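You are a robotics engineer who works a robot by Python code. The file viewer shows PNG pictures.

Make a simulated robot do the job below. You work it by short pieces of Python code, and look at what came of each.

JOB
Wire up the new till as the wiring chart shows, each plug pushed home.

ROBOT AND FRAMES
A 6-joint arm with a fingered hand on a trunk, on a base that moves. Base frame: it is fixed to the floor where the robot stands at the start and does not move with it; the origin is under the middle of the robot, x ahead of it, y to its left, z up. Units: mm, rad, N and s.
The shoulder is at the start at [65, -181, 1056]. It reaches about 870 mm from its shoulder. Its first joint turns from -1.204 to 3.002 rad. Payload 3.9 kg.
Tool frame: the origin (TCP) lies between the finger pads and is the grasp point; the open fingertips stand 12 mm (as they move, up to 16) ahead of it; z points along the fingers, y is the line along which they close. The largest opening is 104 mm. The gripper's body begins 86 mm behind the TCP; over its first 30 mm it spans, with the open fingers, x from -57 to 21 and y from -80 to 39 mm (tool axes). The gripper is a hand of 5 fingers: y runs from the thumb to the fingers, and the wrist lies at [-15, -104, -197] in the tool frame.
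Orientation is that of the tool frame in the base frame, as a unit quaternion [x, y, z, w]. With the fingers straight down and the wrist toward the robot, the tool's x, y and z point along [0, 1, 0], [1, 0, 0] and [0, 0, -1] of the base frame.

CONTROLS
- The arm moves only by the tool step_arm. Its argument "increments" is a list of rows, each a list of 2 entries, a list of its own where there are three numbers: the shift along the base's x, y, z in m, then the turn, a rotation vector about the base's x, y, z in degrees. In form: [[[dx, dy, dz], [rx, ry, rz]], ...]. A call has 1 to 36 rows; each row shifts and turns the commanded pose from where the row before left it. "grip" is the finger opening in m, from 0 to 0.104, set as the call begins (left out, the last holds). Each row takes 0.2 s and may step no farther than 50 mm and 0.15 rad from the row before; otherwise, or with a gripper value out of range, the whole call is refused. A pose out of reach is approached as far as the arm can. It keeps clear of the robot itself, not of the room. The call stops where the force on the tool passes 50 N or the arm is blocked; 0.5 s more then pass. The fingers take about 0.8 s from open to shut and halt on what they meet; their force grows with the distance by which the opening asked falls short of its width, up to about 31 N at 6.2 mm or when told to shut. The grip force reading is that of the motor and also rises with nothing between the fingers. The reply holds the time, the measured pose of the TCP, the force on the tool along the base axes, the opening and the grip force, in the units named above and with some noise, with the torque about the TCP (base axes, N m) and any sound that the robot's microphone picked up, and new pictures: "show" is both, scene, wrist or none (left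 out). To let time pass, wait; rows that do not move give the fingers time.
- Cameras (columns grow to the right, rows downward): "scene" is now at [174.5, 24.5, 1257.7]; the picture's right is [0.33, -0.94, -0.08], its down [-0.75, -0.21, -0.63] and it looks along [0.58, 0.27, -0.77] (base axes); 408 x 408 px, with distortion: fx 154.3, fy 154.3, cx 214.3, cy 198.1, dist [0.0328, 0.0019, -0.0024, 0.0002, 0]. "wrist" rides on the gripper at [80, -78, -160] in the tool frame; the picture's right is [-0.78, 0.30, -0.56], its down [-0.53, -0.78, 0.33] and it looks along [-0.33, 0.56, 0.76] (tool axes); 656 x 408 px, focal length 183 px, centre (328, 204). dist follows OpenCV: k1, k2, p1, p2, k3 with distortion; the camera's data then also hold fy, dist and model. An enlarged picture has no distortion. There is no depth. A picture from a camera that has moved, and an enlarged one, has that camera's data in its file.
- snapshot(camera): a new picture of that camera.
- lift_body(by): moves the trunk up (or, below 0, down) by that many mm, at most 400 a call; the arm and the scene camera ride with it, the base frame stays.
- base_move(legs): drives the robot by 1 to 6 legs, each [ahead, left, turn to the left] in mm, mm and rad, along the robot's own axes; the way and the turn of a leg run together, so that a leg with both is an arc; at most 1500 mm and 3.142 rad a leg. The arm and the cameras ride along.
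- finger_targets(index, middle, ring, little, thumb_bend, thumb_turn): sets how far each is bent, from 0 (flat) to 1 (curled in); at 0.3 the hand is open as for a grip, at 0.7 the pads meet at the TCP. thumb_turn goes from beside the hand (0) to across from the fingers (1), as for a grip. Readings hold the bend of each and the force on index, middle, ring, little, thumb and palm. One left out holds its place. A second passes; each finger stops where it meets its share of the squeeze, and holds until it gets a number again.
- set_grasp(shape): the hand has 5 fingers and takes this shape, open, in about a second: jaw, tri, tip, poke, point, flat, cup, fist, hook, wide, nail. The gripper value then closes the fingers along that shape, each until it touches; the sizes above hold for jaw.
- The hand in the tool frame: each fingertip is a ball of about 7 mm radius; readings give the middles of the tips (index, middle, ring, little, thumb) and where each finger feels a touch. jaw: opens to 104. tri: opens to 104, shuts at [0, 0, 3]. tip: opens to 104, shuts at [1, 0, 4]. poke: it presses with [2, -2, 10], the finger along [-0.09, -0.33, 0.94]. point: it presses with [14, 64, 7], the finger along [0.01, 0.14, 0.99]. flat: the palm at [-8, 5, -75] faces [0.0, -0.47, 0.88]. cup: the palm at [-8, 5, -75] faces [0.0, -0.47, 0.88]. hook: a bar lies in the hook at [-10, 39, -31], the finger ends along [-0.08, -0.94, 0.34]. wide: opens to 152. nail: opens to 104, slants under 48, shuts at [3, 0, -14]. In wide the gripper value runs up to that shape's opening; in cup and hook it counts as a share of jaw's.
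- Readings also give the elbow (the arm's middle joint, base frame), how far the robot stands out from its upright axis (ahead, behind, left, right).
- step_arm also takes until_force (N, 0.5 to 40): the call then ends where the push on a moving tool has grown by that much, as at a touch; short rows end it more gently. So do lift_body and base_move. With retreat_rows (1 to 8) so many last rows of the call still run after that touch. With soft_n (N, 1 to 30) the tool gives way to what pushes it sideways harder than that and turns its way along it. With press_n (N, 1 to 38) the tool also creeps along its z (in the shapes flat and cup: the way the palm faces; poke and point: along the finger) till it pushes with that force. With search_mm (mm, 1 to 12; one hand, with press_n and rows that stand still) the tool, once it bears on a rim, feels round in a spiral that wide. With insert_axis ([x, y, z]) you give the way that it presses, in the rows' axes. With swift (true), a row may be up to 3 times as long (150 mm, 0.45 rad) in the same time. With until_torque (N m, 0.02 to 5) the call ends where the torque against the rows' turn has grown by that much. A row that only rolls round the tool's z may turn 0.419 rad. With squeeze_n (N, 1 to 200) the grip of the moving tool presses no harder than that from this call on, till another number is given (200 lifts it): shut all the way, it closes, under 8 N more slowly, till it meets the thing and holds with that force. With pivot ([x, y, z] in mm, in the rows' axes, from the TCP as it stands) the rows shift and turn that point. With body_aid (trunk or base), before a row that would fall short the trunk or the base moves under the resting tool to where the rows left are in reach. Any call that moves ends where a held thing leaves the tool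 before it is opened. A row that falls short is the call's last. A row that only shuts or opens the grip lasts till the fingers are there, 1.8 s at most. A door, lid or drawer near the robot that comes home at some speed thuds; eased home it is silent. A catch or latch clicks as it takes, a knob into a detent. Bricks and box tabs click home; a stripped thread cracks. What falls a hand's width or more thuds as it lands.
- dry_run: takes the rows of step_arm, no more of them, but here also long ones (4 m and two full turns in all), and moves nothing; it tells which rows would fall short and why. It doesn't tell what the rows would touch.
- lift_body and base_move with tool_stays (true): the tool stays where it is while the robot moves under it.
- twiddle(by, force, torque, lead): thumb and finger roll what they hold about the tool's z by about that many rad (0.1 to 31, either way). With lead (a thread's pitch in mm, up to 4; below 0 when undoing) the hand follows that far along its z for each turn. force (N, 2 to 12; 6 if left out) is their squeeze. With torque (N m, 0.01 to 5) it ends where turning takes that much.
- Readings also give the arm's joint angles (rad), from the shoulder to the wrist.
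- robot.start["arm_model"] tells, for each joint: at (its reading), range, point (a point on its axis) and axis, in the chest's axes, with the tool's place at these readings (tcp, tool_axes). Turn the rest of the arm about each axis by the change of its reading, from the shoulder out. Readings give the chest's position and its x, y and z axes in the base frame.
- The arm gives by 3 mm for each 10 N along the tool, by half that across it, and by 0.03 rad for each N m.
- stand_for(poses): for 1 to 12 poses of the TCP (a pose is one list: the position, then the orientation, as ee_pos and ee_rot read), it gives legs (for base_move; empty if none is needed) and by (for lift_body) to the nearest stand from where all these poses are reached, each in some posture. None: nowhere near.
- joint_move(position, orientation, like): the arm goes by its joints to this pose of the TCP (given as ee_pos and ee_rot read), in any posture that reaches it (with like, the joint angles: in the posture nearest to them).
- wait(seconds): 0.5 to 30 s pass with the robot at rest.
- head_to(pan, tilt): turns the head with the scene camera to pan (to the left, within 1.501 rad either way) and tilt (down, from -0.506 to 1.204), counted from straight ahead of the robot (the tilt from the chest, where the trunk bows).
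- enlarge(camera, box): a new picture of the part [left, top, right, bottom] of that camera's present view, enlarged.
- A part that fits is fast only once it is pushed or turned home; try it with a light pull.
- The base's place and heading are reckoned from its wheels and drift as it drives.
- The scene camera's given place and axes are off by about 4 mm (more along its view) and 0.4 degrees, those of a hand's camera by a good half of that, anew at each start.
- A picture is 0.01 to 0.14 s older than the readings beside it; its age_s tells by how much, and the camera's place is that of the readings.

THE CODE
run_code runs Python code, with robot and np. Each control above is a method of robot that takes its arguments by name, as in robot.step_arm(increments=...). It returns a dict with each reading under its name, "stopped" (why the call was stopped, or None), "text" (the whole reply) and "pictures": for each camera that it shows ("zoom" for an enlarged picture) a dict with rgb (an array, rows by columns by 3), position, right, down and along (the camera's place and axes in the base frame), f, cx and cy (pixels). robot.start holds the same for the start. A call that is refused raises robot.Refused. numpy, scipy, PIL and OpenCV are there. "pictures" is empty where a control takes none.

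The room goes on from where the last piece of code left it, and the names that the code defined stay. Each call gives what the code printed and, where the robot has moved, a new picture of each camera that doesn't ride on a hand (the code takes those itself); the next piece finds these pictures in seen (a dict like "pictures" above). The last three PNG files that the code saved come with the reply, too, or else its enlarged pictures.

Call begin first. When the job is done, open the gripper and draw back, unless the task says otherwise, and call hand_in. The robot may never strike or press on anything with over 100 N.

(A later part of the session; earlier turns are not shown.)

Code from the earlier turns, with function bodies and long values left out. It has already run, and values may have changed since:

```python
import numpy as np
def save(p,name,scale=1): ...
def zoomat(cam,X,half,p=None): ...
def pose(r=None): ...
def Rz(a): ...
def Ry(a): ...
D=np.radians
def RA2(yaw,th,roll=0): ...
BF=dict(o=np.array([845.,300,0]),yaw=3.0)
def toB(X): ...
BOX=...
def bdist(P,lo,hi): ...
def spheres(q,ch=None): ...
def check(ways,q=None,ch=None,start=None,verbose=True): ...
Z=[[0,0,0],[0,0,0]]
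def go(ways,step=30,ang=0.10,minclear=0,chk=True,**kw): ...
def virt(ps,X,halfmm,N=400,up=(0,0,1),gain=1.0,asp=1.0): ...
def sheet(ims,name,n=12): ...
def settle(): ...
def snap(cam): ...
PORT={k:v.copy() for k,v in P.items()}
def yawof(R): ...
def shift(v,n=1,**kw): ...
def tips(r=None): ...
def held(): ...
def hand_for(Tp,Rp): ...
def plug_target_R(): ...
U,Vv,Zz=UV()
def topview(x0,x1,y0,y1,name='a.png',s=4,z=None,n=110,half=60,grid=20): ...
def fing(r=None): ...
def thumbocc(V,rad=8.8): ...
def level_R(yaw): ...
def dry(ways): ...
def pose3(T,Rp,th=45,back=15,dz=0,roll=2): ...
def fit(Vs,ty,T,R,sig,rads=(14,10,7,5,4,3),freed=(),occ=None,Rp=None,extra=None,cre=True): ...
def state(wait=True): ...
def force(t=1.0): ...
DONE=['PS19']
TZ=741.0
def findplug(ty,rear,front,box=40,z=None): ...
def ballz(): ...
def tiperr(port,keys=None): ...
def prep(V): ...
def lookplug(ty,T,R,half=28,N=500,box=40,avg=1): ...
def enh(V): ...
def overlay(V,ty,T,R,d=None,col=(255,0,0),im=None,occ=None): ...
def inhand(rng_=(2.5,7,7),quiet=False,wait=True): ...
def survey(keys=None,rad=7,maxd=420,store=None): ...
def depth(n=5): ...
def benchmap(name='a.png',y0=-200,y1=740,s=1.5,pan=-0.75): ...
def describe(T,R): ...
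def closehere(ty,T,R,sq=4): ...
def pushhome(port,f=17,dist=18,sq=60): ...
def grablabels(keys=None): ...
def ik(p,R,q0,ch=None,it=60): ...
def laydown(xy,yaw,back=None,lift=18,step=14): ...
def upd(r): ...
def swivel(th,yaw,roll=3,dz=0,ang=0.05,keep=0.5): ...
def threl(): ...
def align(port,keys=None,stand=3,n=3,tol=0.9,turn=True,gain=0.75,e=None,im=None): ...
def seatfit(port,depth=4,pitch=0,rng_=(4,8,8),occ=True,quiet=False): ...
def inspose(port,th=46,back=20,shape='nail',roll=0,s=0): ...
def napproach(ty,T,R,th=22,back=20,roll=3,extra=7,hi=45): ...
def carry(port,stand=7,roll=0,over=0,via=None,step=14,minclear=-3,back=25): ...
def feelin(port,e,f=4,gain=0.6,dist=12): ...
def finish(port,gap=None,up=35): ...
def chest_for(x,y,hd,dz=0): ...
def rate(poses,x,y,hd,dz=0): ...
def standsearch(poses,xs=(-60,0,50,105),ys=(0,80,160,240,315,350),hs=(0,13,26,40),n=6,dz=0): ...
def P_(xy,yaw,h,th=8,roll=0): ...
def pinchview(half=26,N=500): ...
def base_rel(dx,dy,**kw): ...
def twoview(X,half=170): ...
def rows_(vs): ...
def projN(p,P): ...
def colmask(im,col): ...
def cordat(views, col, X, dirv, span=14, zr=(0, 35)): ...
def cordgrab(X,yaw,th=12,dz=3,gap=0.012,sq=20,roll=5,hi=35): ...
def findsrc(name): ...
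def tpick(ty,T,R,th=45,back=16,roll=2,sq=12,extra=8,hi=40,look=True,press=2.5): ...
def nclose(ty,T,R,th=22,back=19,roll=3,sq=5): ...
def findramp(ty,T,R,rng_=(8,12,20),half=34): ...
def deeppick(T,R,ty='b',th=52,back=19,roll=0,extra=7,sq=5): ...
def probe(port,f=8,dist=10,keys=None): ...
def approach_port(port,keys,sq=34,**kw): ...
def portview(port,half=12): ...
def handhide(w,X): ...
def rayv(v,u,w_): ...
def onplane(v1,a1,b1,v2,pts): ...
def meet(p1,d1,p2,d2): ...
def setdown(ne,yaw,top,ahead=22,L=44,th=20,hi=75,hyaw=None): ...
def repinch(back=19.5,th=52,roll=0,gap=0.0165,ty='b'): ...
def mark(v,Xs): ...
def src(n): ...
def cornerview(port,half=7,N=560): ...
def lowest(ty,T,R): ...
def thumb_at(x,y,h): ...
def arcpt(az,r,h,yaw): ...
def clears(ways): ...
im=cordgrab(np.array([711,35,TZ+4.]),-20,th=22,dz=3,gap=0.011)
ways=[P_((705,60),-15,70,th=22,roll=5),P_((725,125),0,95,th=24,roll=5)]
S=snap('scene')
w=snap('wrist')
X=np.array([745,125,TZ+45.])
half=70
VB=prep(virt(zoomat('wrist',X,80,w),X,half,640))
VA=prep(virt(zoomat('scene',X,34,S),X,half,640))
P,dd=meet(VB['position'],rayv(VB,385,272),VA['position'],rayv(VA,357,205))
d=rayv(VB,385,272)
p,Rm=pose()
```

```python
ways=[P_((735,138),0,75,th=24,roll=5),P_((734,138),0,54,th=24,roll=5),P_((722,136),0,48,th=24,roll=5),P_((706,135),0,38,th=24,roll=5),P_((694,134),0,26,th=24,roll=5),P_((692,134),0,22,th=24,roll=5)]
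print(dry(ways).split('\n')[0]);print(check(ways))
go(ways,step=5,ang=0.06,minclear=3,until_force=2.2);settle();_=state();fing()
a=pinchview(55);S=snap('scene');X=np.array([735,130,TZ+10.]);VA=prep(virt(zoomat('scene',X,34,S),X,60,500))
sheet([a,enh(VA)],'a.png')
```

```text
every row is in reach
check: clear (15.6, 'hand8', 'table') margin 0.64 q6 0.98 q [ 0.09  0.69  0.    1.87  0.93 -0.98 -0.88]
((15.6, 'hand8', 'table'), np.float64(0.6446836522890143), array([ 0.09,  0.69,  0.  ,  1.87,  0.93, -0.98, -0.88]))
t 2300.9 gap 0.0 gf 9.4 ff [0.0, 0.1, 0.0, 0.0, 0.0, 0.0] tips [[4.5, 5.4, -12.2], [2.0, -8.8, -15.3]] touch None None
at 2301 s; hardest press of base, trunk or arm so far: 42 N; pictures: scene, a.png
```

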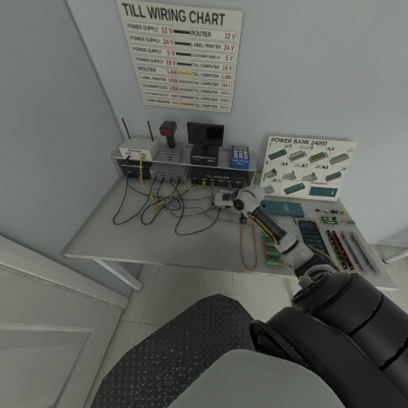

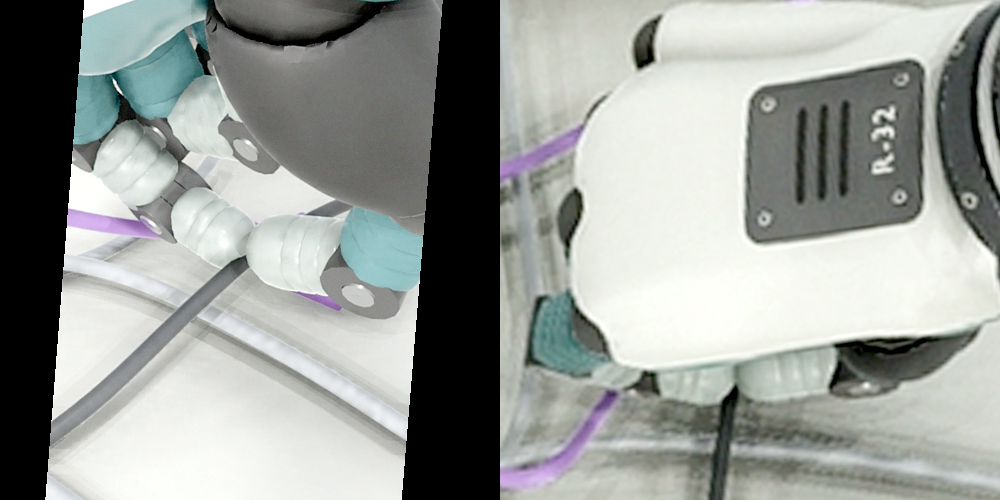

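```python
shift([0,0,-5],4,until_force=1.2);upd(robot.step_arm(increments=[Z]*3,grip=0.012));shift([-3,0,35],4)
upd(robot.set_grasp(shape='tip'));upd(robot.step_arm(increments=[Z],grip=0.0173))
Tg=np.array([762,131,TZ+5.4]);Rg_=Rz(D(0))@Ry(D(15))
pg,Rg=pose3(Tg,Rg_,th=52,back=19,roll=0)
go((pg+[-8,0,55],Rg),minclear=3,step=15);settle();_=state()
T,R,im=findramp('b',Tg,Rg_,rng_=(10,14,25))
sheet([im,pinchview(70)],'a.png');topview(670,800,70,190,'b.png',s=5);None
```

```text
score 0.85 [ 1.1 -2.2 -0.   1.1  0. ]
plug [766.23 132.03 746.24] ypr [ 1.01 14.79  0.26] axis height front/mid/rear [5.2, 9.1, 11.8]
at 2310 s; hardest press of base, trunk or arm so far: 42 N; pictures: scene, a.png, b.png
```

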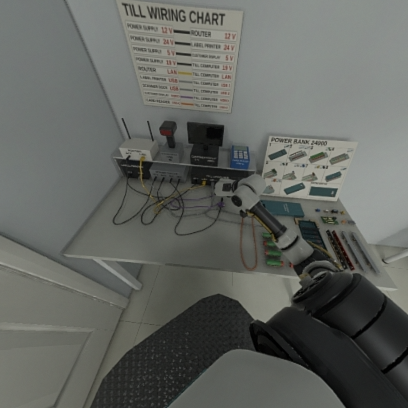

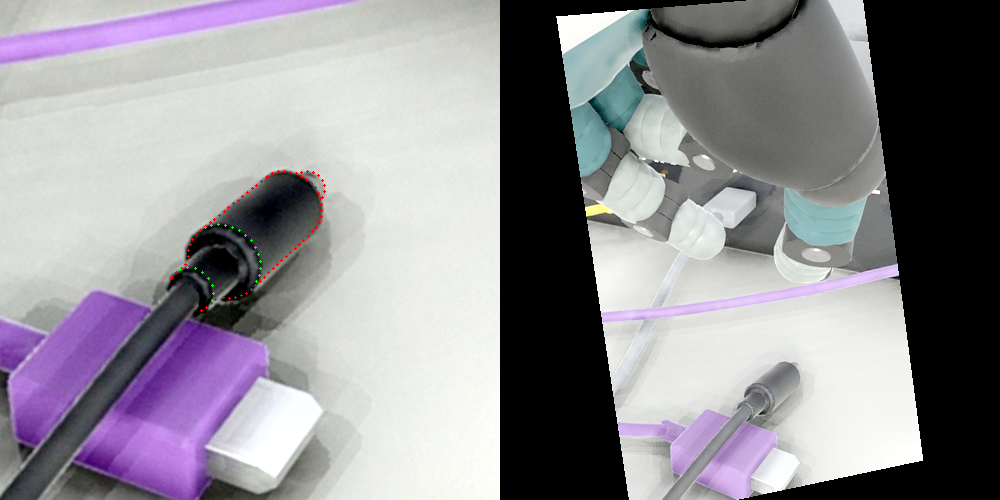

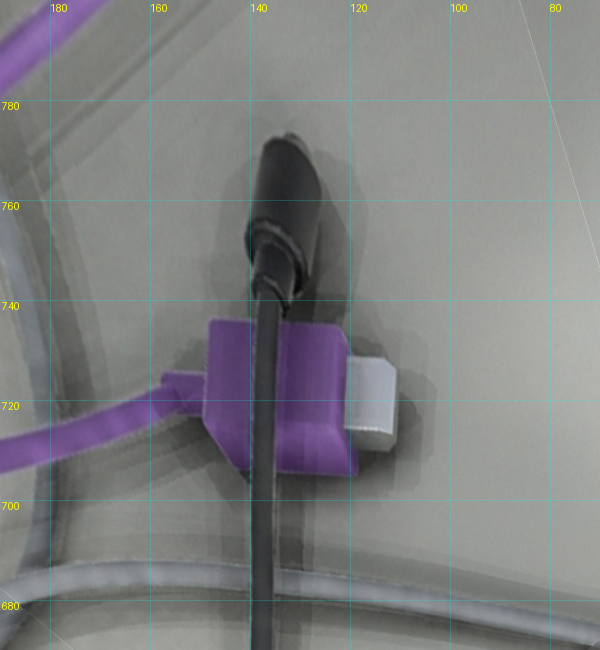

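```python
pi_=inspose('D5',th=52,back=17,shape='tip');print(rate([pi_],85,102,38.4)[0],PORT['D5'])
ims,d=deeppick(T,R,'b',th=52,back=19,roll=0.5)
shift([0,0,4],1,hold=1);upd(robot.step_arm(increments=[Z]*2,grip=0.0,squeeze_n=20));fing();d=depth(3);im1,V=inhand(rng_=(3,6,8));print(threl())
sheet(ims+[im1],'a.png')
```

```text
0.2276590325333502 [849.9  280.76 894.02]
score 0.85 plug [765.73 129.76 746.35] ypr [ 0.32 13.99  0.1 ] axis height front/mid/rear [5.3, 9.0, 11.6]
before descent [-20.81  -0.42   6.12]
  >> 2315.6 stopped in row 8: the force on the tool changed by as much as was asked; the commanded pos {}
balls [6.9, 8.0] axis h 9.9
t 2317.9 gap 8.6 gf 5.2 ff [5.1, 0.0, 0.0, 0.0, 4.1, 0.0] tips [[1.4, 10.2, 3.6], [-0.2, -10.0, 2.2]] touch [0.9, 7.6, 4.7] [0.0, -4.9, 2.9]
touch [[0.9, 7.4, 4.8], [-0.4, -5.0, 2.6]] depth [ 0.41 -0.2 ] mean 0.11 gf 4.8
in hand: score 0.83 pinch [-16.77   0.11  -1.71] ypr [-0.07 14.4  -0.05] moved [ 0.3 -0.2  0.2 -0.6  0. ]
threl 52.38740868682361
t 2320.8 gap 8.2 gf 20.0 ff [18.0, 0.0, 0.0, 0.0, 17.9, 0.1] tips [[0.4, 9.9, 2.9], [-0.2, -10.3, 2.0]] touch [1.1, 6.1, 3.0] [0.1, -4.9, 2.8]
touch [[1.4, 6.0, 2.6], [0.3, -5.1, 2.9]] depth [-0.56  0.58] mean 0.01 gf 19.9
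in hand: score 0.80 pinch [-16.06  -0.25  -1.53] ypr [-0.63 14.13 -0.14] moved [-0.3 -0.3 -0.3 -0.7  0. ]
52.101710324313196
at 2323 s; hardest press of base, trunk or arm so far: 42 N; pictures: scene, a.png
```

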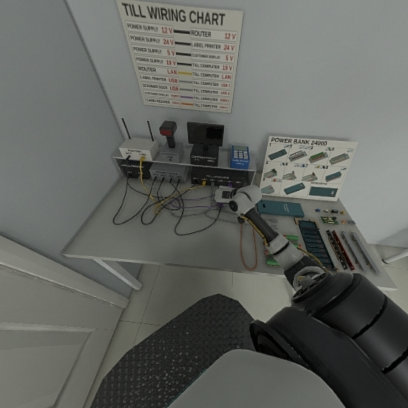

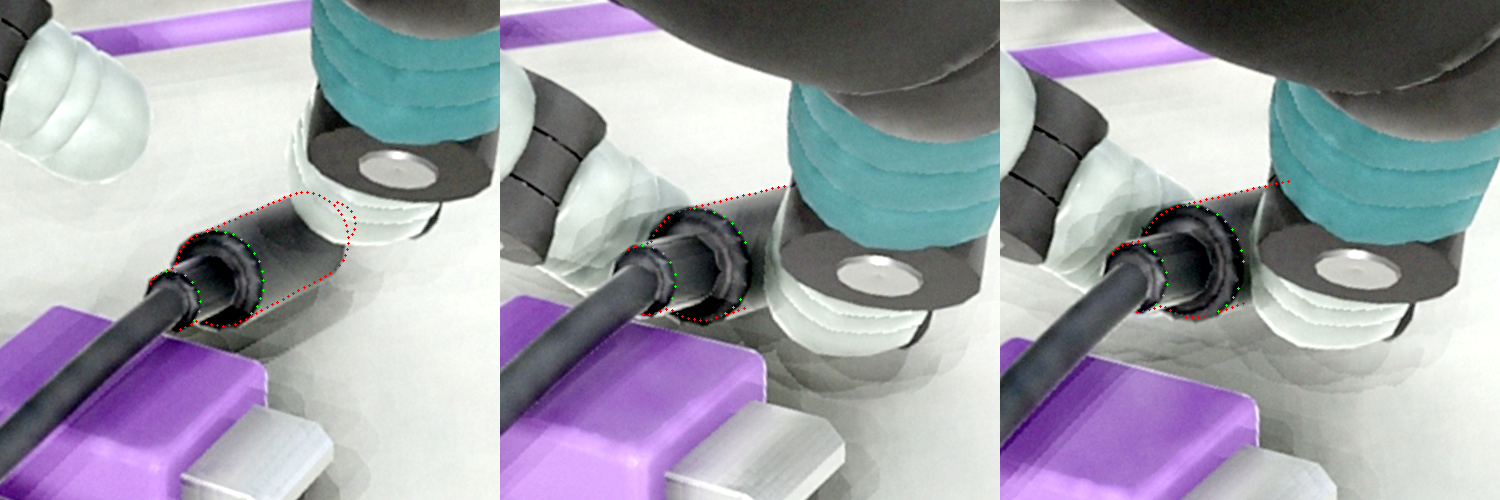

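```python
shift([0,0,25],3);Rp=level_R(BF['yaw'])
pn,Rn=hand_for(PORT['D5']-U*(9.2+48)+Vv*6,Rp)
w=[hand_for(np.array([765,170,TZ+65.]),Rp),hand_for(np.array([765,265,TZ+100.]),Rp),(pn,Rn)]
pe,_R=hand_for(PORT['D5'],Rp)
print(dry(w+[(pe,Rn)]).split('\n')[0]);print(check(w+[(pe,Rn)]))
go(w,step=12,ang=0.09,minclear=4,until_force=3);settle();fing();print(force(0.6));d=depth(2)
im1,V=inhand(rng_=(3,8,8));print(threl())
ob=[];ims,o=survey(keys=['D5','DV','SUSB','TU2','CR'],store=ob,maxd=480,rad=9);print(o)
sheet([im1,portview('D5',30)],'a.png');sheet(ims,'b.png');save(snap('wrist'),'c.png',1.5)
```

```text
every row is in reach
check: clear (19.4, 'hand12', 'upper') margin 0.56 q6 0.85 q [ 0.68  0.24  0.    1.54  0.39 -1.07 -1.28]
((19.4, 'hand12', 'upper'), np.float64(0.5605883820300506), array([ 0.68,  0.24,  0.  ,  1.54,  0.39, -1.07, -1.28]))
t 2333.1 gap 7.3 gf 20.1 ff [18.3, 0.1, 0.1, 0.0, 18.3, 0.1] tips [[2.1, 10.5, 3.6], [-0.2, -10.3, 2.0]] touch [0.7, 5.3, 3.6] [0.9, -5.5, 2.9]
[-0.34 -0.16 -0.31]
touch [[1.2, 6.0, 3.3], [0.0, -4.5, 3.0]] depth [-0.23  0.37] mean 0.07 gf 19.2
in hand: score 0.71 pinch [-16.12   0.1   -1.82] ypr [ 2.14  0.54 -0.53] moved [-0.   0.6  0.4 -0.   0. ]
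52.33714768010595
{'D5': array([-0.  , -0.72,  0.1 ]), 'DV': array([ 0.  , -1.03,  0.2 ]), 'TU2': array([-0.  , -1.38, -0.15])}
at 2335 s; hardest press of base, trunk or arm so far: 42 N; pictures: scene, a.png, b.png, c.png
```

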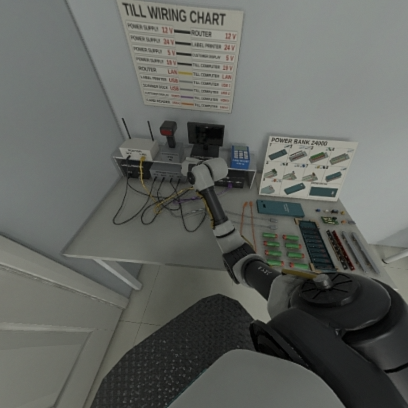

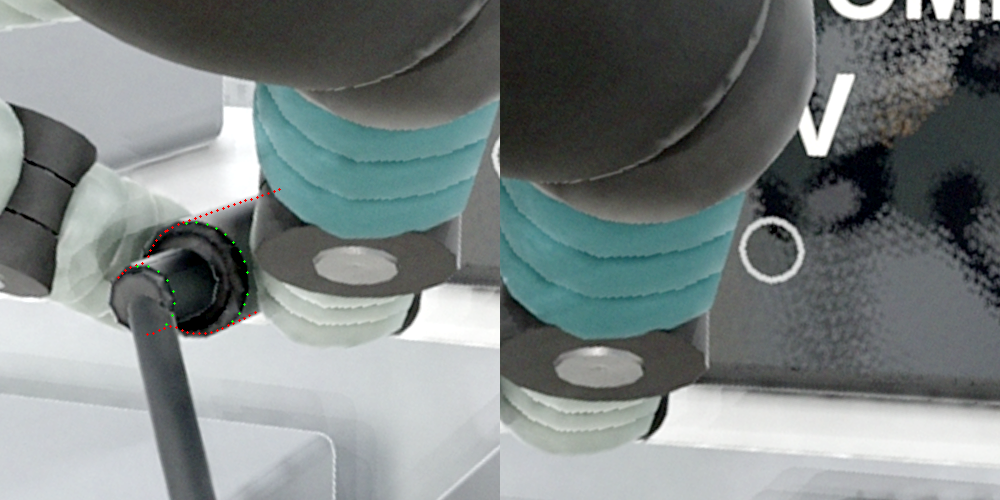

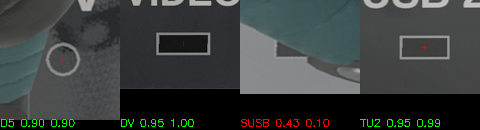

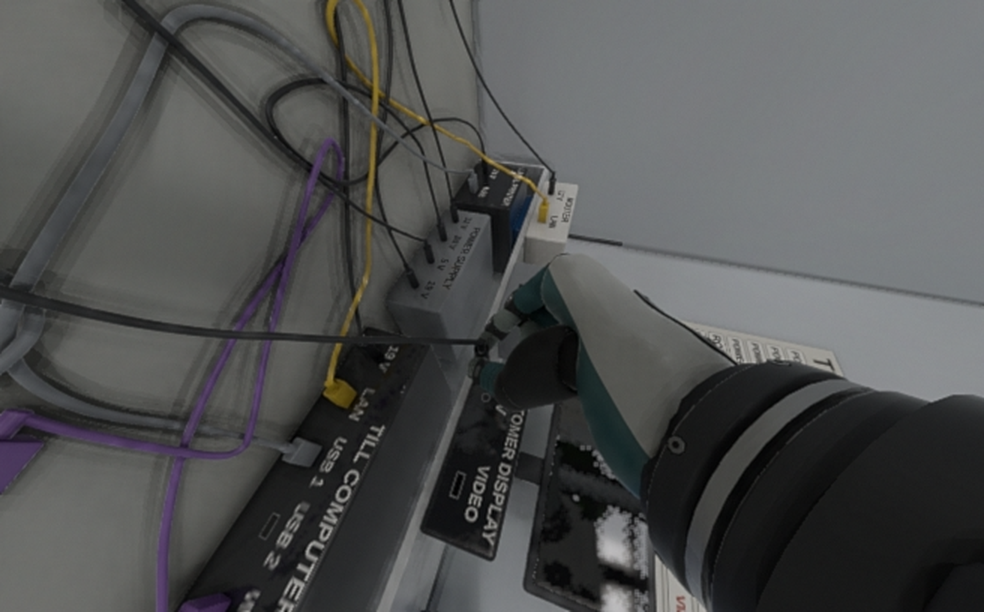

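```python
grablabels()
K=['DV','TU2','TLAN','T19','TU1']
carry('D5',stand=7,step=10,minclear=4)
upd(robot.step_arm(increments=[Z]*2,grip=0.0,squeeze_n=34))
im1,e=tiperr('D5',['DV']);print('threl',threl())
im2,e=align('D5',keys=['DV'],e=e,im=im1);fing()
im3,e=feelin('D5',e,f=3.5,gain=0.6);fing()
sheet([im2,im3],'a.png')
```

```text
['TU2', 'DV'] [-0.74 -1.17  0.33] 0.5341325089690372
t 2337.3 gap 7.4 gf 19.8 ff [18.2, 0.0, 0.0, 0.1, 18.1, 0.0] tips [[2.1, 10.5, 3.6], [0.5, -9.9, 2.1]] touch [0.7, 5.9, 3.2] [0.5, -5.7, 3.7]
in hand: score 0.61 pinch [-15.71   0.    -1.73] ypr [ 0.86 -0.56 -0.8 ] moved [-0.7 -0.2 -0.3 -1.6  0. ]
in hand: score 0.67 pinch [-15.58   0.04  -1.72] ypr [ 0.93 -0.54 -0.55] moved [0.  0.  0.  0.3 0. ]
  local ['DV'] [-0.11 -2.57 -0.73] rms 0.04
  tip error [-3.65  1.24 -0.59]
threl 52.156963963238226
in hand: score 0.69 pinch [-15.69  -0.    -1.8 ] ypr [ 0.83 -0.77 -0.23] moved [ 0.1 -0.1 -0.5 -0.4  0. ]
in hand: score 0.64 pinch [-15.67  -0.03  -1.84] ypr [ 1.   -0.89 -0.06] moved [ 0.  -0.  -0.2 -0.   0. ]
  local ['DV'] [-0.02 -1.57  0.5 ] rms 0.03
  tip error [-5.04  0.63  0.02]
in hand: score 0.68 pinch [-15.65   0.02  -1.78] ypr [ 0.91 -0.66 -0.03] moved [ 0.1  0.   0.  -0.   0. ]
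in hand: score 0.65 pinch [-15.66  -0.04  -1.86] ypr [ 1.13 -0.87  0.06] moved [ 0.1 -0.  -0.3  0.   0. ]
  local ['DV'] [-0.05 -3.01  0.98] rms 0.05
  tip error [-2.32  0.41 -0.32]
t 2341.0 gap 6.2 gf 31.1 ff [28.5, 0.1, 0.1, 0.0, 28.6, 0.1] tips [[1.1, 9.8, 3.4], [0.3, -9.1, 1.9]] touch [1.0, 6.4, 3.1] [1.0, -4.0, 2.1]
  >> 2344.5 stopped in row 11: the force on the tool changed by as much as was asked; the commanded po {}
  moved [ 4.14  1.46 -0.58] -> depth by hand 1.8 force [-1.38 -1.74  0.47] base [-0.44 -0.06 -0.4 ]
in hand: score 0.71 pinch [-15.68   0.1   -1.5 ] ypr [-0.83 -0.35  0.15] moved [-0.   0.2  0.7 -1.8  0. ]
  local ['DV', 'SUSB', 'T19*', 'TLAN*'] [-0.27 -1.6  -0.29] rms 0.66
  tip error [ 1.86 -0.69 -0.14]
t 2345.6 gap 6.0 gf 30.9 ff [26.8, 0.1, 0.1, 0.1, 28.8, 0.0] tips [[1.1, 9.8, 3.4], [0.4, -9.6, 1.5]] touch [1.5, 6.2, 3.0] [1.2, -5.6, 3.6]
at 2346 s; hardest press of base, trunk or arm so far: 42 N; pictures: scene, a.png
```

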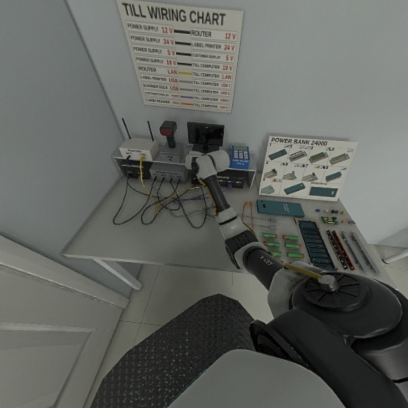

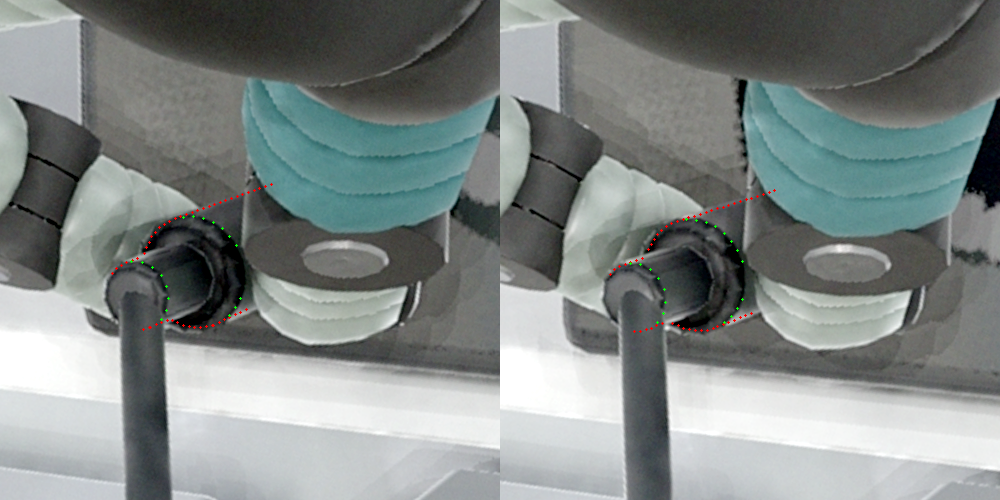

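```python
shift(-Vv*0.5,1)
im2,e=probe('D5',f=6.5,dist=8,keys=['DV']);ims=[im2]
if e[0]>2.7:
    ok,im,e=pushhome('D5',f=17,dist=18,sq=60);print(ok);ims.append(im)
    if ok: ims+=finish('D5')
sheet(ims,'a.png');print(DONE)
```

```text
>> 2348.2 stopped in row 8: the force on the tool changed by as much as was asked; the commanded pos {}
moved [ 2.62 -1.18 -0.43] [-2.93 -0.95 -0.13]
in hand: score 0.68 pinch [-15.71  -0.03  -1.75] ypr [ 0.34 -3.43  0.17] moved [ 0.  -0.  -3.3  0.8  0. ]
in hand: score 0.63 pinch [-15.57  -0.07  -1.71] ypr [ 0.73 -3.11  0.13] moved [0.1 0.  0.5 0.1 0. ]
  local ['DV'] [-0.04 -2.38  0.54] rms 0.04
  tip error [ 4.07 -0.43  0.15]
t 2349.3 gap 6.1 gf 30.9 ff [28.0, 0.0, 0.1, 0.0, 29.0, 0.0] tips [[1.1, 9.8, 3.4], [-0.2, -9.3, 1.4]] touch [1.2, 5.4, 2.9] [-0.1, -4.5, 3.2]
t 2349.7 gap 6.1 gf 30.9 ff [28.0, 0.1, 0.0, 0.0, 29.0, 0.0] tips [[1.1, 9.8, 3.4], [-0.2, -9.3, 1.4]] touch [1.0, 5.7, 3.0] [0.0, -3.9, 3.7]
  >> 2353.5 stopped in row 16: the force on the tool changed by as much as was asked; the commanded po {'heard': 'snap'}
F [-8.5, -2.9, 1.6]
t 2353.5 gap 6.0 gf 31.3 ff [27.8, 0.0, 0.0, 0.0, 30.5, 0.0] tips [[1.3, 9.8, 4.1], [1.2, -8.2, 2.2]] touch [1.3, 7.4, 3.5] [1.2, -3.0, 2.0]
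in hand: score 0.66 pinch [-15.33   0.01  -2.4 ] ypr [-0.55 -2.35  0.46] moved [-0.6  0.2  0.2 -2.1  0. ]
in hand: score 0.60 pinch [-15.07  -0.11  -2.34] ypr [ 0.2  -1.99  0.49] moved [-0.  -0.   0.3  0.6  0. ]
  local ['DV', 'SUSB', 'T19*', 'TLAN*'] [ 0.09 -1.11 -0.59] rms 0.45
  tip error [ 9.39 -0.46 -0.31]
  force [-8.35 -2.66  2.2 ]
True
unloaded [-0.96  1.51  0.3 ]
['PS19', 'PS24', 'P24', 'PS12', 'T19', 'TLAN', 'TU1', 'PS5', 'PUSB', 'R12', 'RLAN', 'TV', 'D5']
at 2361 s; hardest press of base, trunk or arm so far: 42 N; pictures: scene, a.png
```

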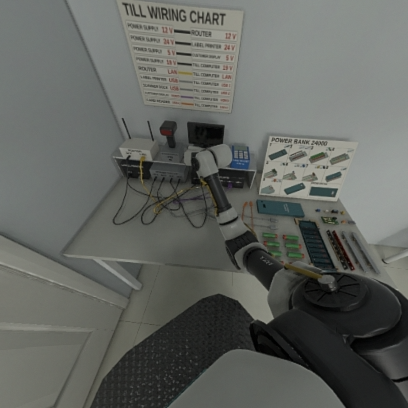

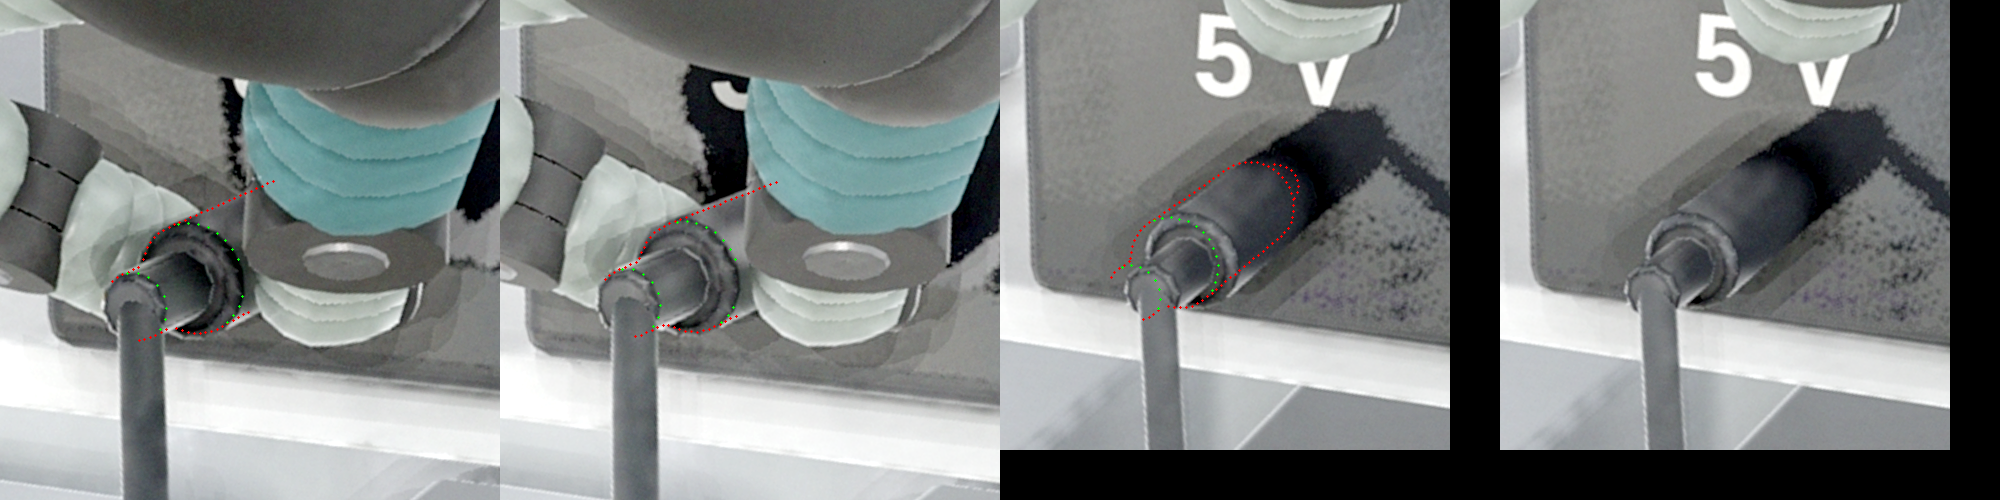

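```python
p,Rm=pose();w=[(p+[-40,-10,10],Rm),P_((700,150),0,190,th=28,roll=3)]
print(dry(w).split('\n')[0]);go(w,minclear=5,step=25);settle();_=state()
topview(520,860,-120,380,'a.png',s=2.6,z=TZ+5,n=120,half=60)
w=[P_((640,400),15,260,th=28,roll=3)];print(dry(w).split('\n')[0]);go(w,minclear=5,step=30)
benchmap('b.png',y0=-200,y1=600,s=1.6,pan=-0.55)
```

```text
every row is in reach
every row is in reach
at 2368 s; hardest press of base, trunk or arm so far: 42 N; pictures: scene, a.png, b.png
```

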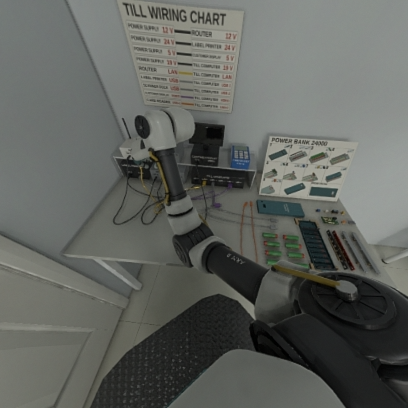

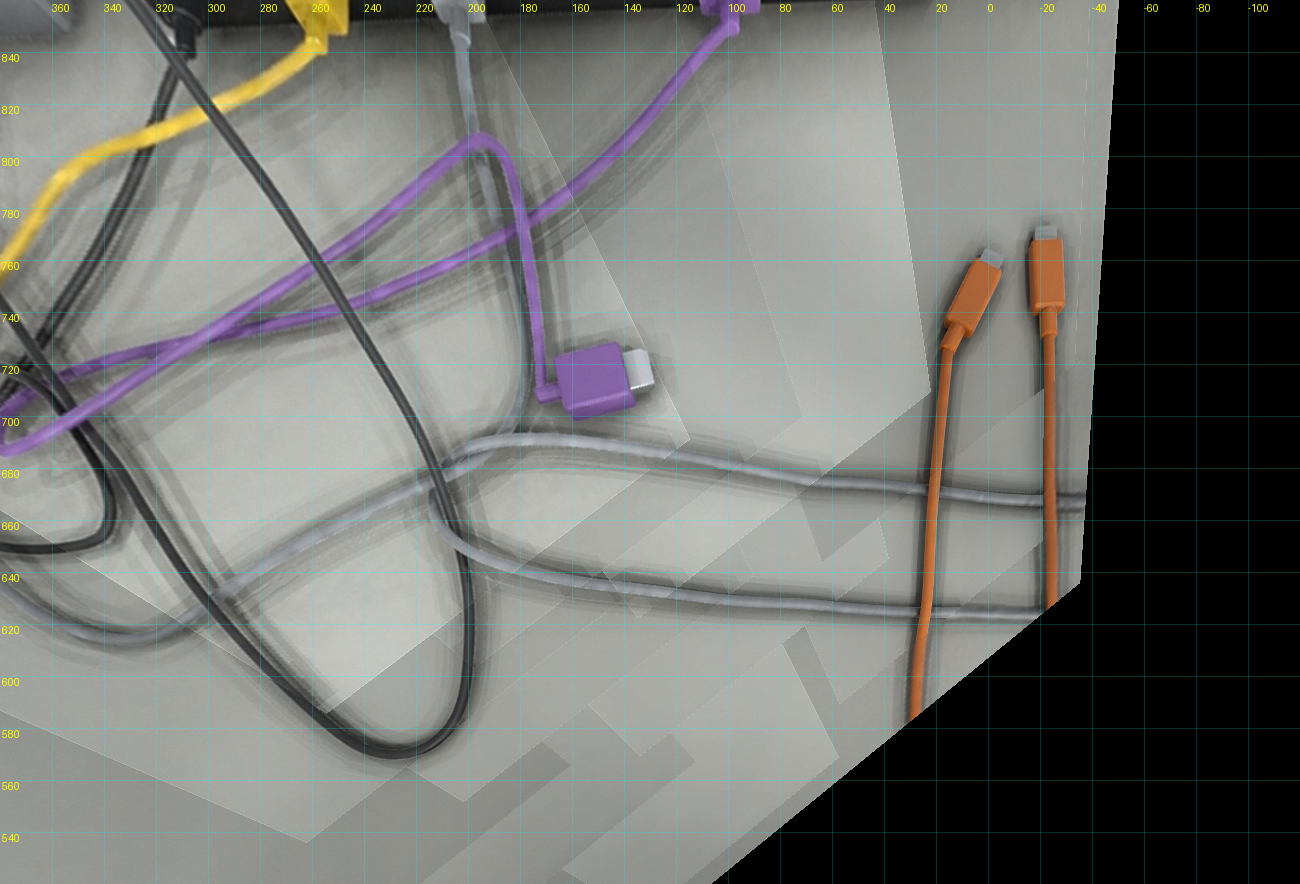

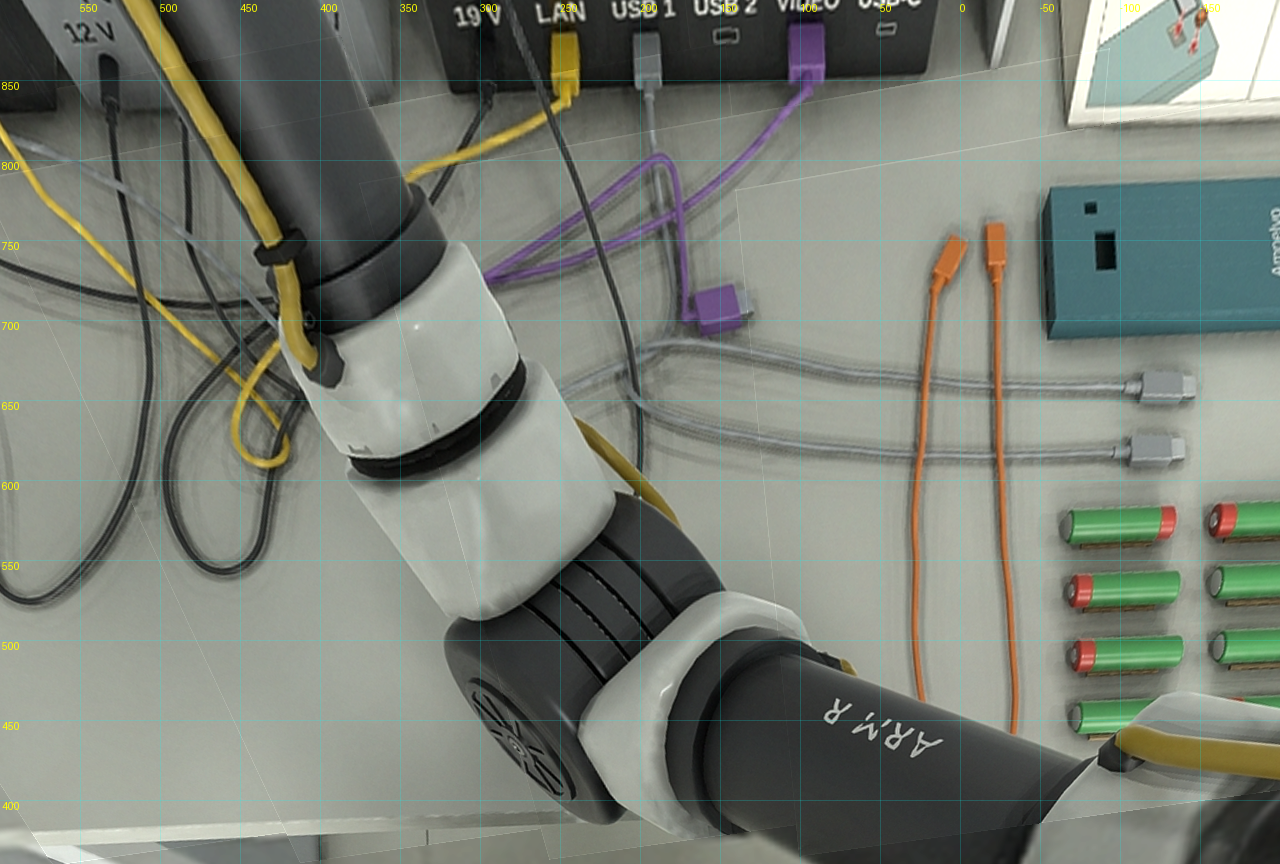

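```python
w=[P_((705,140),-30,110,th=28,roll=3)];print(dry(w).split('\n')[0]);go(w,minclear=5,step=30);settle();_=state()
T,R,im=findplug('v',(710,164),(716,139));describe(T,R);sheet([im],'a.png')
pi_=inspose('DV',th=45,back=15,shape='tip');print('DV',rate([pi_],85,102,38.4)[0])
for th in (45,35):
    pk=pose3(T,R,th=th,back=16,roll=2);wy=[(pk[0]+[0,0,40],pk[1]),pk]
    print(th,dry(wy).split('\n')[0]);print(check(wy,verbose=False));print(clears(wy) if check(wy,verbose=False) else None)
    o=standsearch([pk],xs=(20,50,85),ys=(100,150,200,250),hs=(38,),n=0);print([(float(a),b,c,d) for a,b,c,d in o[:8]])
```

```text
every row is in reach
plug [714.45 137.81 746.25] yaw -76.1 [ 0.75 -1.93  0.05 -0.    0.    0.01]
plug [714.45 137.81 746.25] ypr [-76.09   0.16  -0.14] axis height front/mid/rear [5.2, 5.3, 5.3]
DV 0.45146931171421456
45 every row is in reach
((11.5, 'hand8', 'table'), np.float64(0.3232811309490336), array([ 0.45, -0.07,  0.  ,  1.31, -1.  , -1.3 ,  0.28]))
{'table': (11.5, 'hand8')}
[]
[(0.3, 20, 250, 38), (0.28, 50, 250, 38), (0.24, 85, 250, 38), (0.19, 20, 200, 38), (0.16, 50, 200, 38), (0.11, 85, 200, 38), (0.09, 20, 150, 38), (0.06, 50, 150, 38)]
35 every row is in reach
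((14.6, 'hand8', 'table'), np.float64(0.3658921634532539), array([ 0.42, -0.03,  0.  ,  1.44, -0.8 , -1.32,  0.26]))
{'table': (14.6, 'hand8')}
[]
[(0.38, 20, 250, 38), (0.36, 50, 250, 38), (0.33, 85, 250, 38), (0.25, 20, 200, 38), (0.22, 50, 200, 38), (0.18, 85, 200, 38), (0.14, 20, 150, 38), (0.11, 50, 150, 38)]
at 2372 s; hardest press of base, trunk or arm so far: 42 N; pictures: scene, a.png
```

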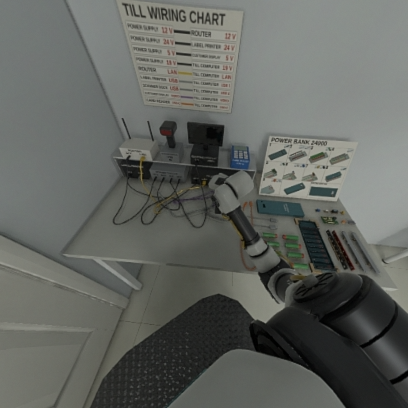

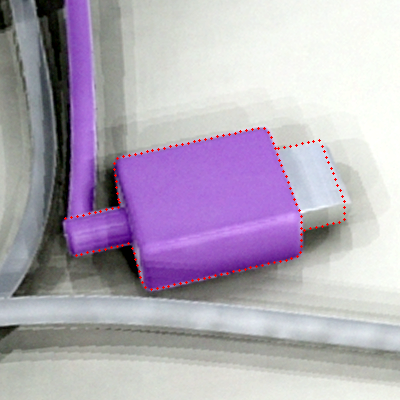

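```python
upd(robot.step_arm(increments=[Z]*2,grip=0.029));Rl=Rz(D(yawof(R)));Tl=np.r_[T[:2],TZ]
Rg=Rl@RA2(0,44,2)
w=[thumb_at(2,-19,70),thumb_at(6,-19,30)];print(dry(w).split('\n')[0])
go(w,minclear=3,step=14,ang=0.08,until_force=3);settle();_=state()
V=lookplug('v',T,R);T,R,_,x=fit(V,'v',T,R,[1.5,2,.5,.02,.02,.05],occ=thumbocc(V));describe(T,R);Tl=np.r_[T[:2],TZ];im0=overlay(V,'v',T,R)
go([thumb_at(6,-19.5,9.5)],minclear=0,step=3,until_force=1.5);_=state();a=pinchview(40);print(ballz())
go([thumb_at(6,-21.5,9),thumb_at(-17,-21.5,9)],minclear=0,step=3,until_force=2);_=state();b=pinchview(40);print(ballz())
sheet([im0,a,b],'a.png')
```

```text
every row is in reach
plug [712.91 138.16 746.12] ypr [-75.77   0.24   0.1 ] axis height front/mid/rear [5.1, 5.2, 5.2]
[7.6, 8.4]
[9.2, 9.8]
at 2384 s; hardest press of base, trunk or arm so far: 42 N; pictures: scene, a.png
```

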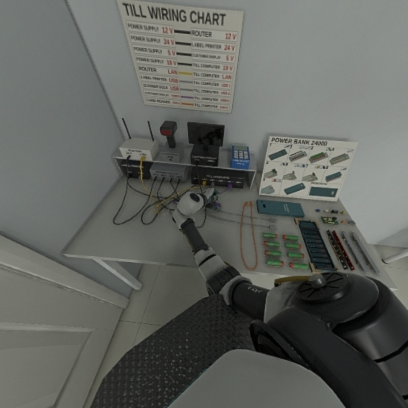

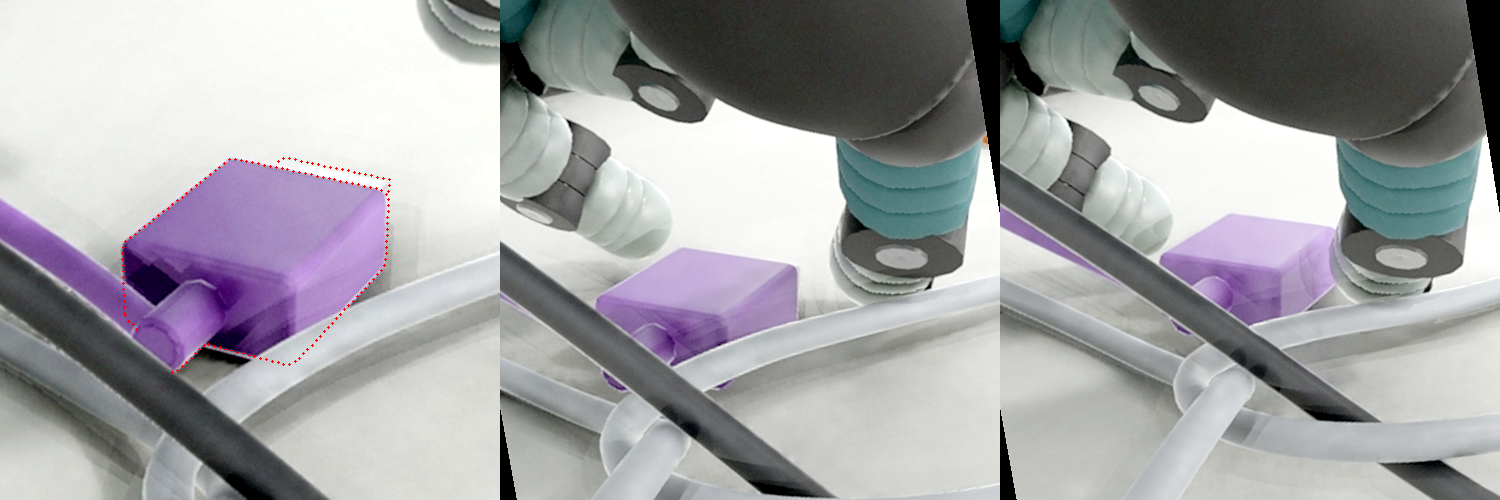

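```python
shift([0,0,-4],5,until_force=2.5);_=state();print(ballz())
closehere('v',T,R,sq=14);shift([0,0,7],2,hold=1);upd(robot.step_arm(increments=[Z]*2,grip=0.0,squeeze_n=26));fing()
im1,V=inhand(rng_=(4,6,8));print(threl())
sheet([im1,pinchview(50)],'a.png')
```

```text
[7.7, 8.1]
t 2387.4 gap 14.3 gf 12.2 ff [12.5, 0.1, 0.1, 0.0, 12.6, 0.0] tips [[-0.9, 15.2, 3.4], [-0.5, -15.0, 3.1]] touch [0.0, 10.7, 4.0] [0.3, -10.3, 3.4]
t 2388.9 gap 11.9 gf 23.2 ff [21.9, 0.0, 0.0, 0.0, 21.8, 0.1] tips [[1.2, 15.0, 3.8], [-0.1, -13.8, 2.4]] touch [0.7, 10.7, 4.9] [-0.3, -10.0, 3.1]
in hand: score 0.62 pinch [-14.7   -0.58   2.81] ypr [-70.79  -0.38  -1.07] moved [-0.6 -0.1 -0.3  5.4  0.1]
43.86562297489113
at 2389 s; hardest press of base, trunk or arm so far: 42 N; pictures: scene, a.png
```

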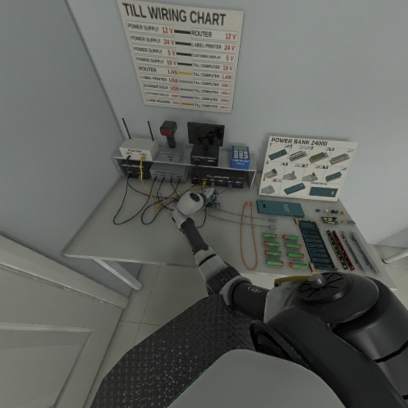

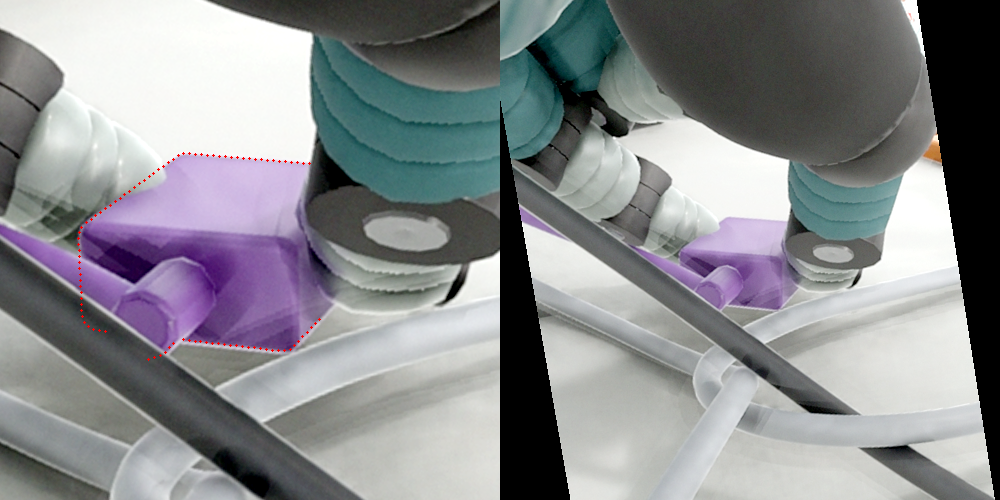

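```python
Tc,Rc=held();Rp=plug_target_R()
pn,Rn=hand_for(PORT['DV']-U*(7.8+45)+Vv*0,Rp)
w=[hand_for(Tc+[2,-8,30],Rc),hand_for(np.array([735,140,TZ+60.]),Rz(D(-30))),hand_for(np.array([750,170,TZ+110.]),Rp),(pn,Rn)]
pe,_R=hand_for(PORT['DV'],Rp)
print(dry(w+[(pe,Rn)]).split('\n')[0]);print(check(w+[(pe,Rn)]))
go(w,step=12,ang=0.08,minclear=4,until_force=3.5);settle();fing();print(force(0.6))
im1,V=inhand(rng_=(3,8,8));print(threl())
ob=[];ims,o=survey(keys=['DV','TU2','CR','TC'],store=ob,maxd=480,rad=9);print(o)
sheet([im1,portview('DV',30)],'a.png');save(snap('wrist'),'c.png',1.5)
```

```text
every row is in reach
check: clear (11.2, 'hand12', 'upper') margin 0.34 q6 1.07 q [ 0.63  0.44  0.    1.63  0.55 -1.16 -1.06]
((11.2, 'hand12', 'upper'), np.float64(0.3402911934891726), array([ 0.63,  0.44,  0.  ,  1.63,  0.55, -1.16, -1.06]))
t 2398.7 gap 11.6 gf 22.4 ff [22.9, 0.0, 0.0, 0.1, 22.9, 0.0] tips [[-0.1, 14.8, 4.2], [-0.1, -13.8, 2.4]] touch [-0.3, 10.7, 3.7] [0.5, -10.0, 3.3]
[0.1  0.14 0.02]
in hand: score 0.74 pinch [-13.21  -0.02   2.64] ypr [ 0.46 -0.87  2.5 ] moved [-0.3  0.  -1.5 -2.6 -0.1]
42.960327353588845
{'TU2': array([-0.  , -0.83,  0.21]), 'TC': array([ 0.  , -0.67,  0.35])}
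at 2400 s; hardest press of base, trunk or arm so far: 42 N; pictures: scene, a.png, c.png
```

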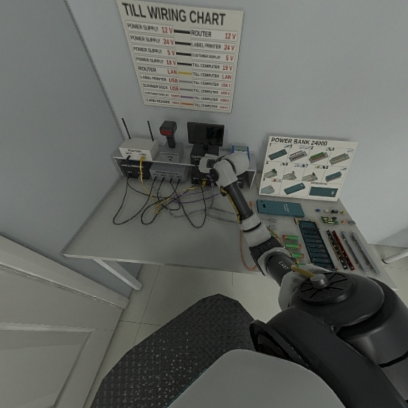

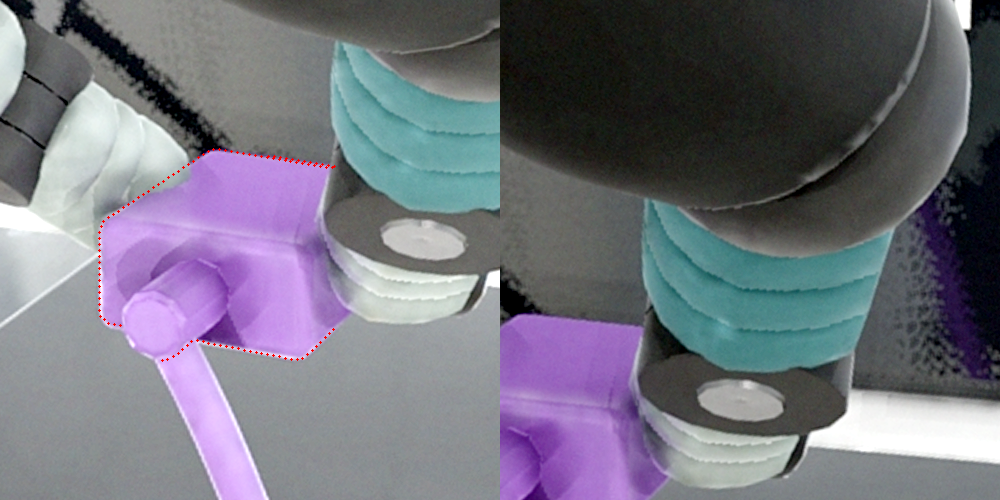

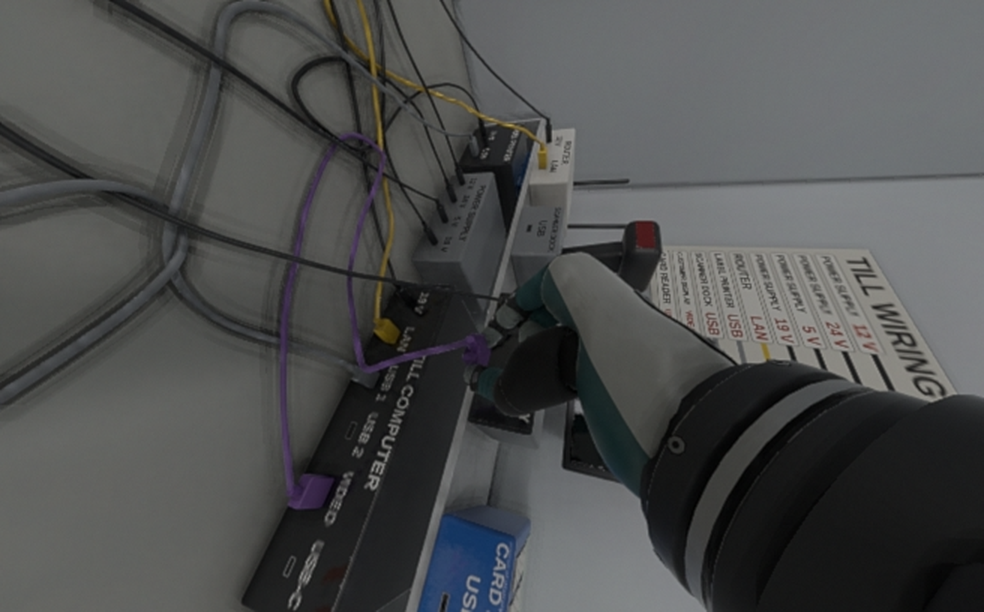

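```python
K=['TU2','TU1','TLAN','CR','SUSB']
carry('DV',stand=7,step=8,minclear=4);upd(robot.step_arm(increments=[Z]*2,grip=0.0,squeeze_n=32))
im1,e=tiperr('DV',K);print('threl',threl())
im2,e=align('DV',keys=K,e=e,im=im1,stand=4,n=4,tol=0.7);fing()
c=cornerview('DV',half=10,N=500)
im3,e=feelin('DV',e,f=4,gain=0.6);fing()
sheet([c[1],im3,cornerview('DV',half=10,N=500)[1]],'a.png')
```

```text
t 2402.1 gap 11.6 gf 22.5 ff [22.9, 0.0, 0.0, 0.0, 22.8, 0.0] tips [[-0.1, 14.8, 4.2], [-0.1, -13.8, 2.4]] touch [0.0, 12.0, 3.0] [0.4, -10.4, 3.0]
in hand: score 0.78 pinch [-12.89   0.05   2.36] ypr [ 2.77 -0.76 -2.96] moved [ 0.4 -0.2 -0.2  1.2 -2.6]
  local ['TU2', 'TU1*', 'TLAN*', 'SUSB'] [-0.   -1.68 -0.47] rms 0.50
  tip error [-6.95  0.54 -0.24]
threl 42.36047098148172
in hand: score 0.78 pinch [-12.94   0.01   2.36] ypr [2.46 0.12 0.3 ] moved [-0.  -0.   0.1 -0.3 -0.5]
  local ['TU2', 'TU1*', 'TLAN*', 'SUSB'] [ 1.19 -2.3   0.61] rms 0.36
  tip error [-4.63 -0.05 -0.18]
t 2404.9 gap 11.3 gf 26.6 ff [26.3, 0.0, 0.0, 0.0, 26.2, 0.0] tips [[-0.1, 14.8, 4.2], [-0.9, -13.5, 3.2]] touch [0.0, 11.1, 3.8] [0.5, -10.5, 3.0]
  >> 2408.5 stopped in row 11: the force on the tool changed by as much as was asked; the commanded po {}
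  moved [5.82 0.15 0.51] -> depth by hand 1.2 force [-2.8   0.75  0.16] base [ 0.17 -0.21 -0.11]
in hand: score 0.76 pinch [-11.83  -0.4    2.09] ypr [-0.01  1.91  3.14] moved [-1.6  0.2  1.4 -2.7  3.1]
  local ['TU1*', 'TLAN*', 'TU2', 'T19*'] [ 0.83 -2.16 -0.07] rms 0.30
  tip error [-0.16 -0.73  0.27]
t 2409.6 gap 11.3 gf 30.9 ff [29.6, 0.1, 0.0, 0.0, 29.2, 0.1] tips [[-0.1, 14.8, 4.2], [0.4, -14.3, 3.1]] touch [0.2, 12.2, 3.9] [1.3, -8.7, 2.6]
at 2410 s; hardest press of base, trunk or arm so far: 42 N; pictures: scene, a.png
```

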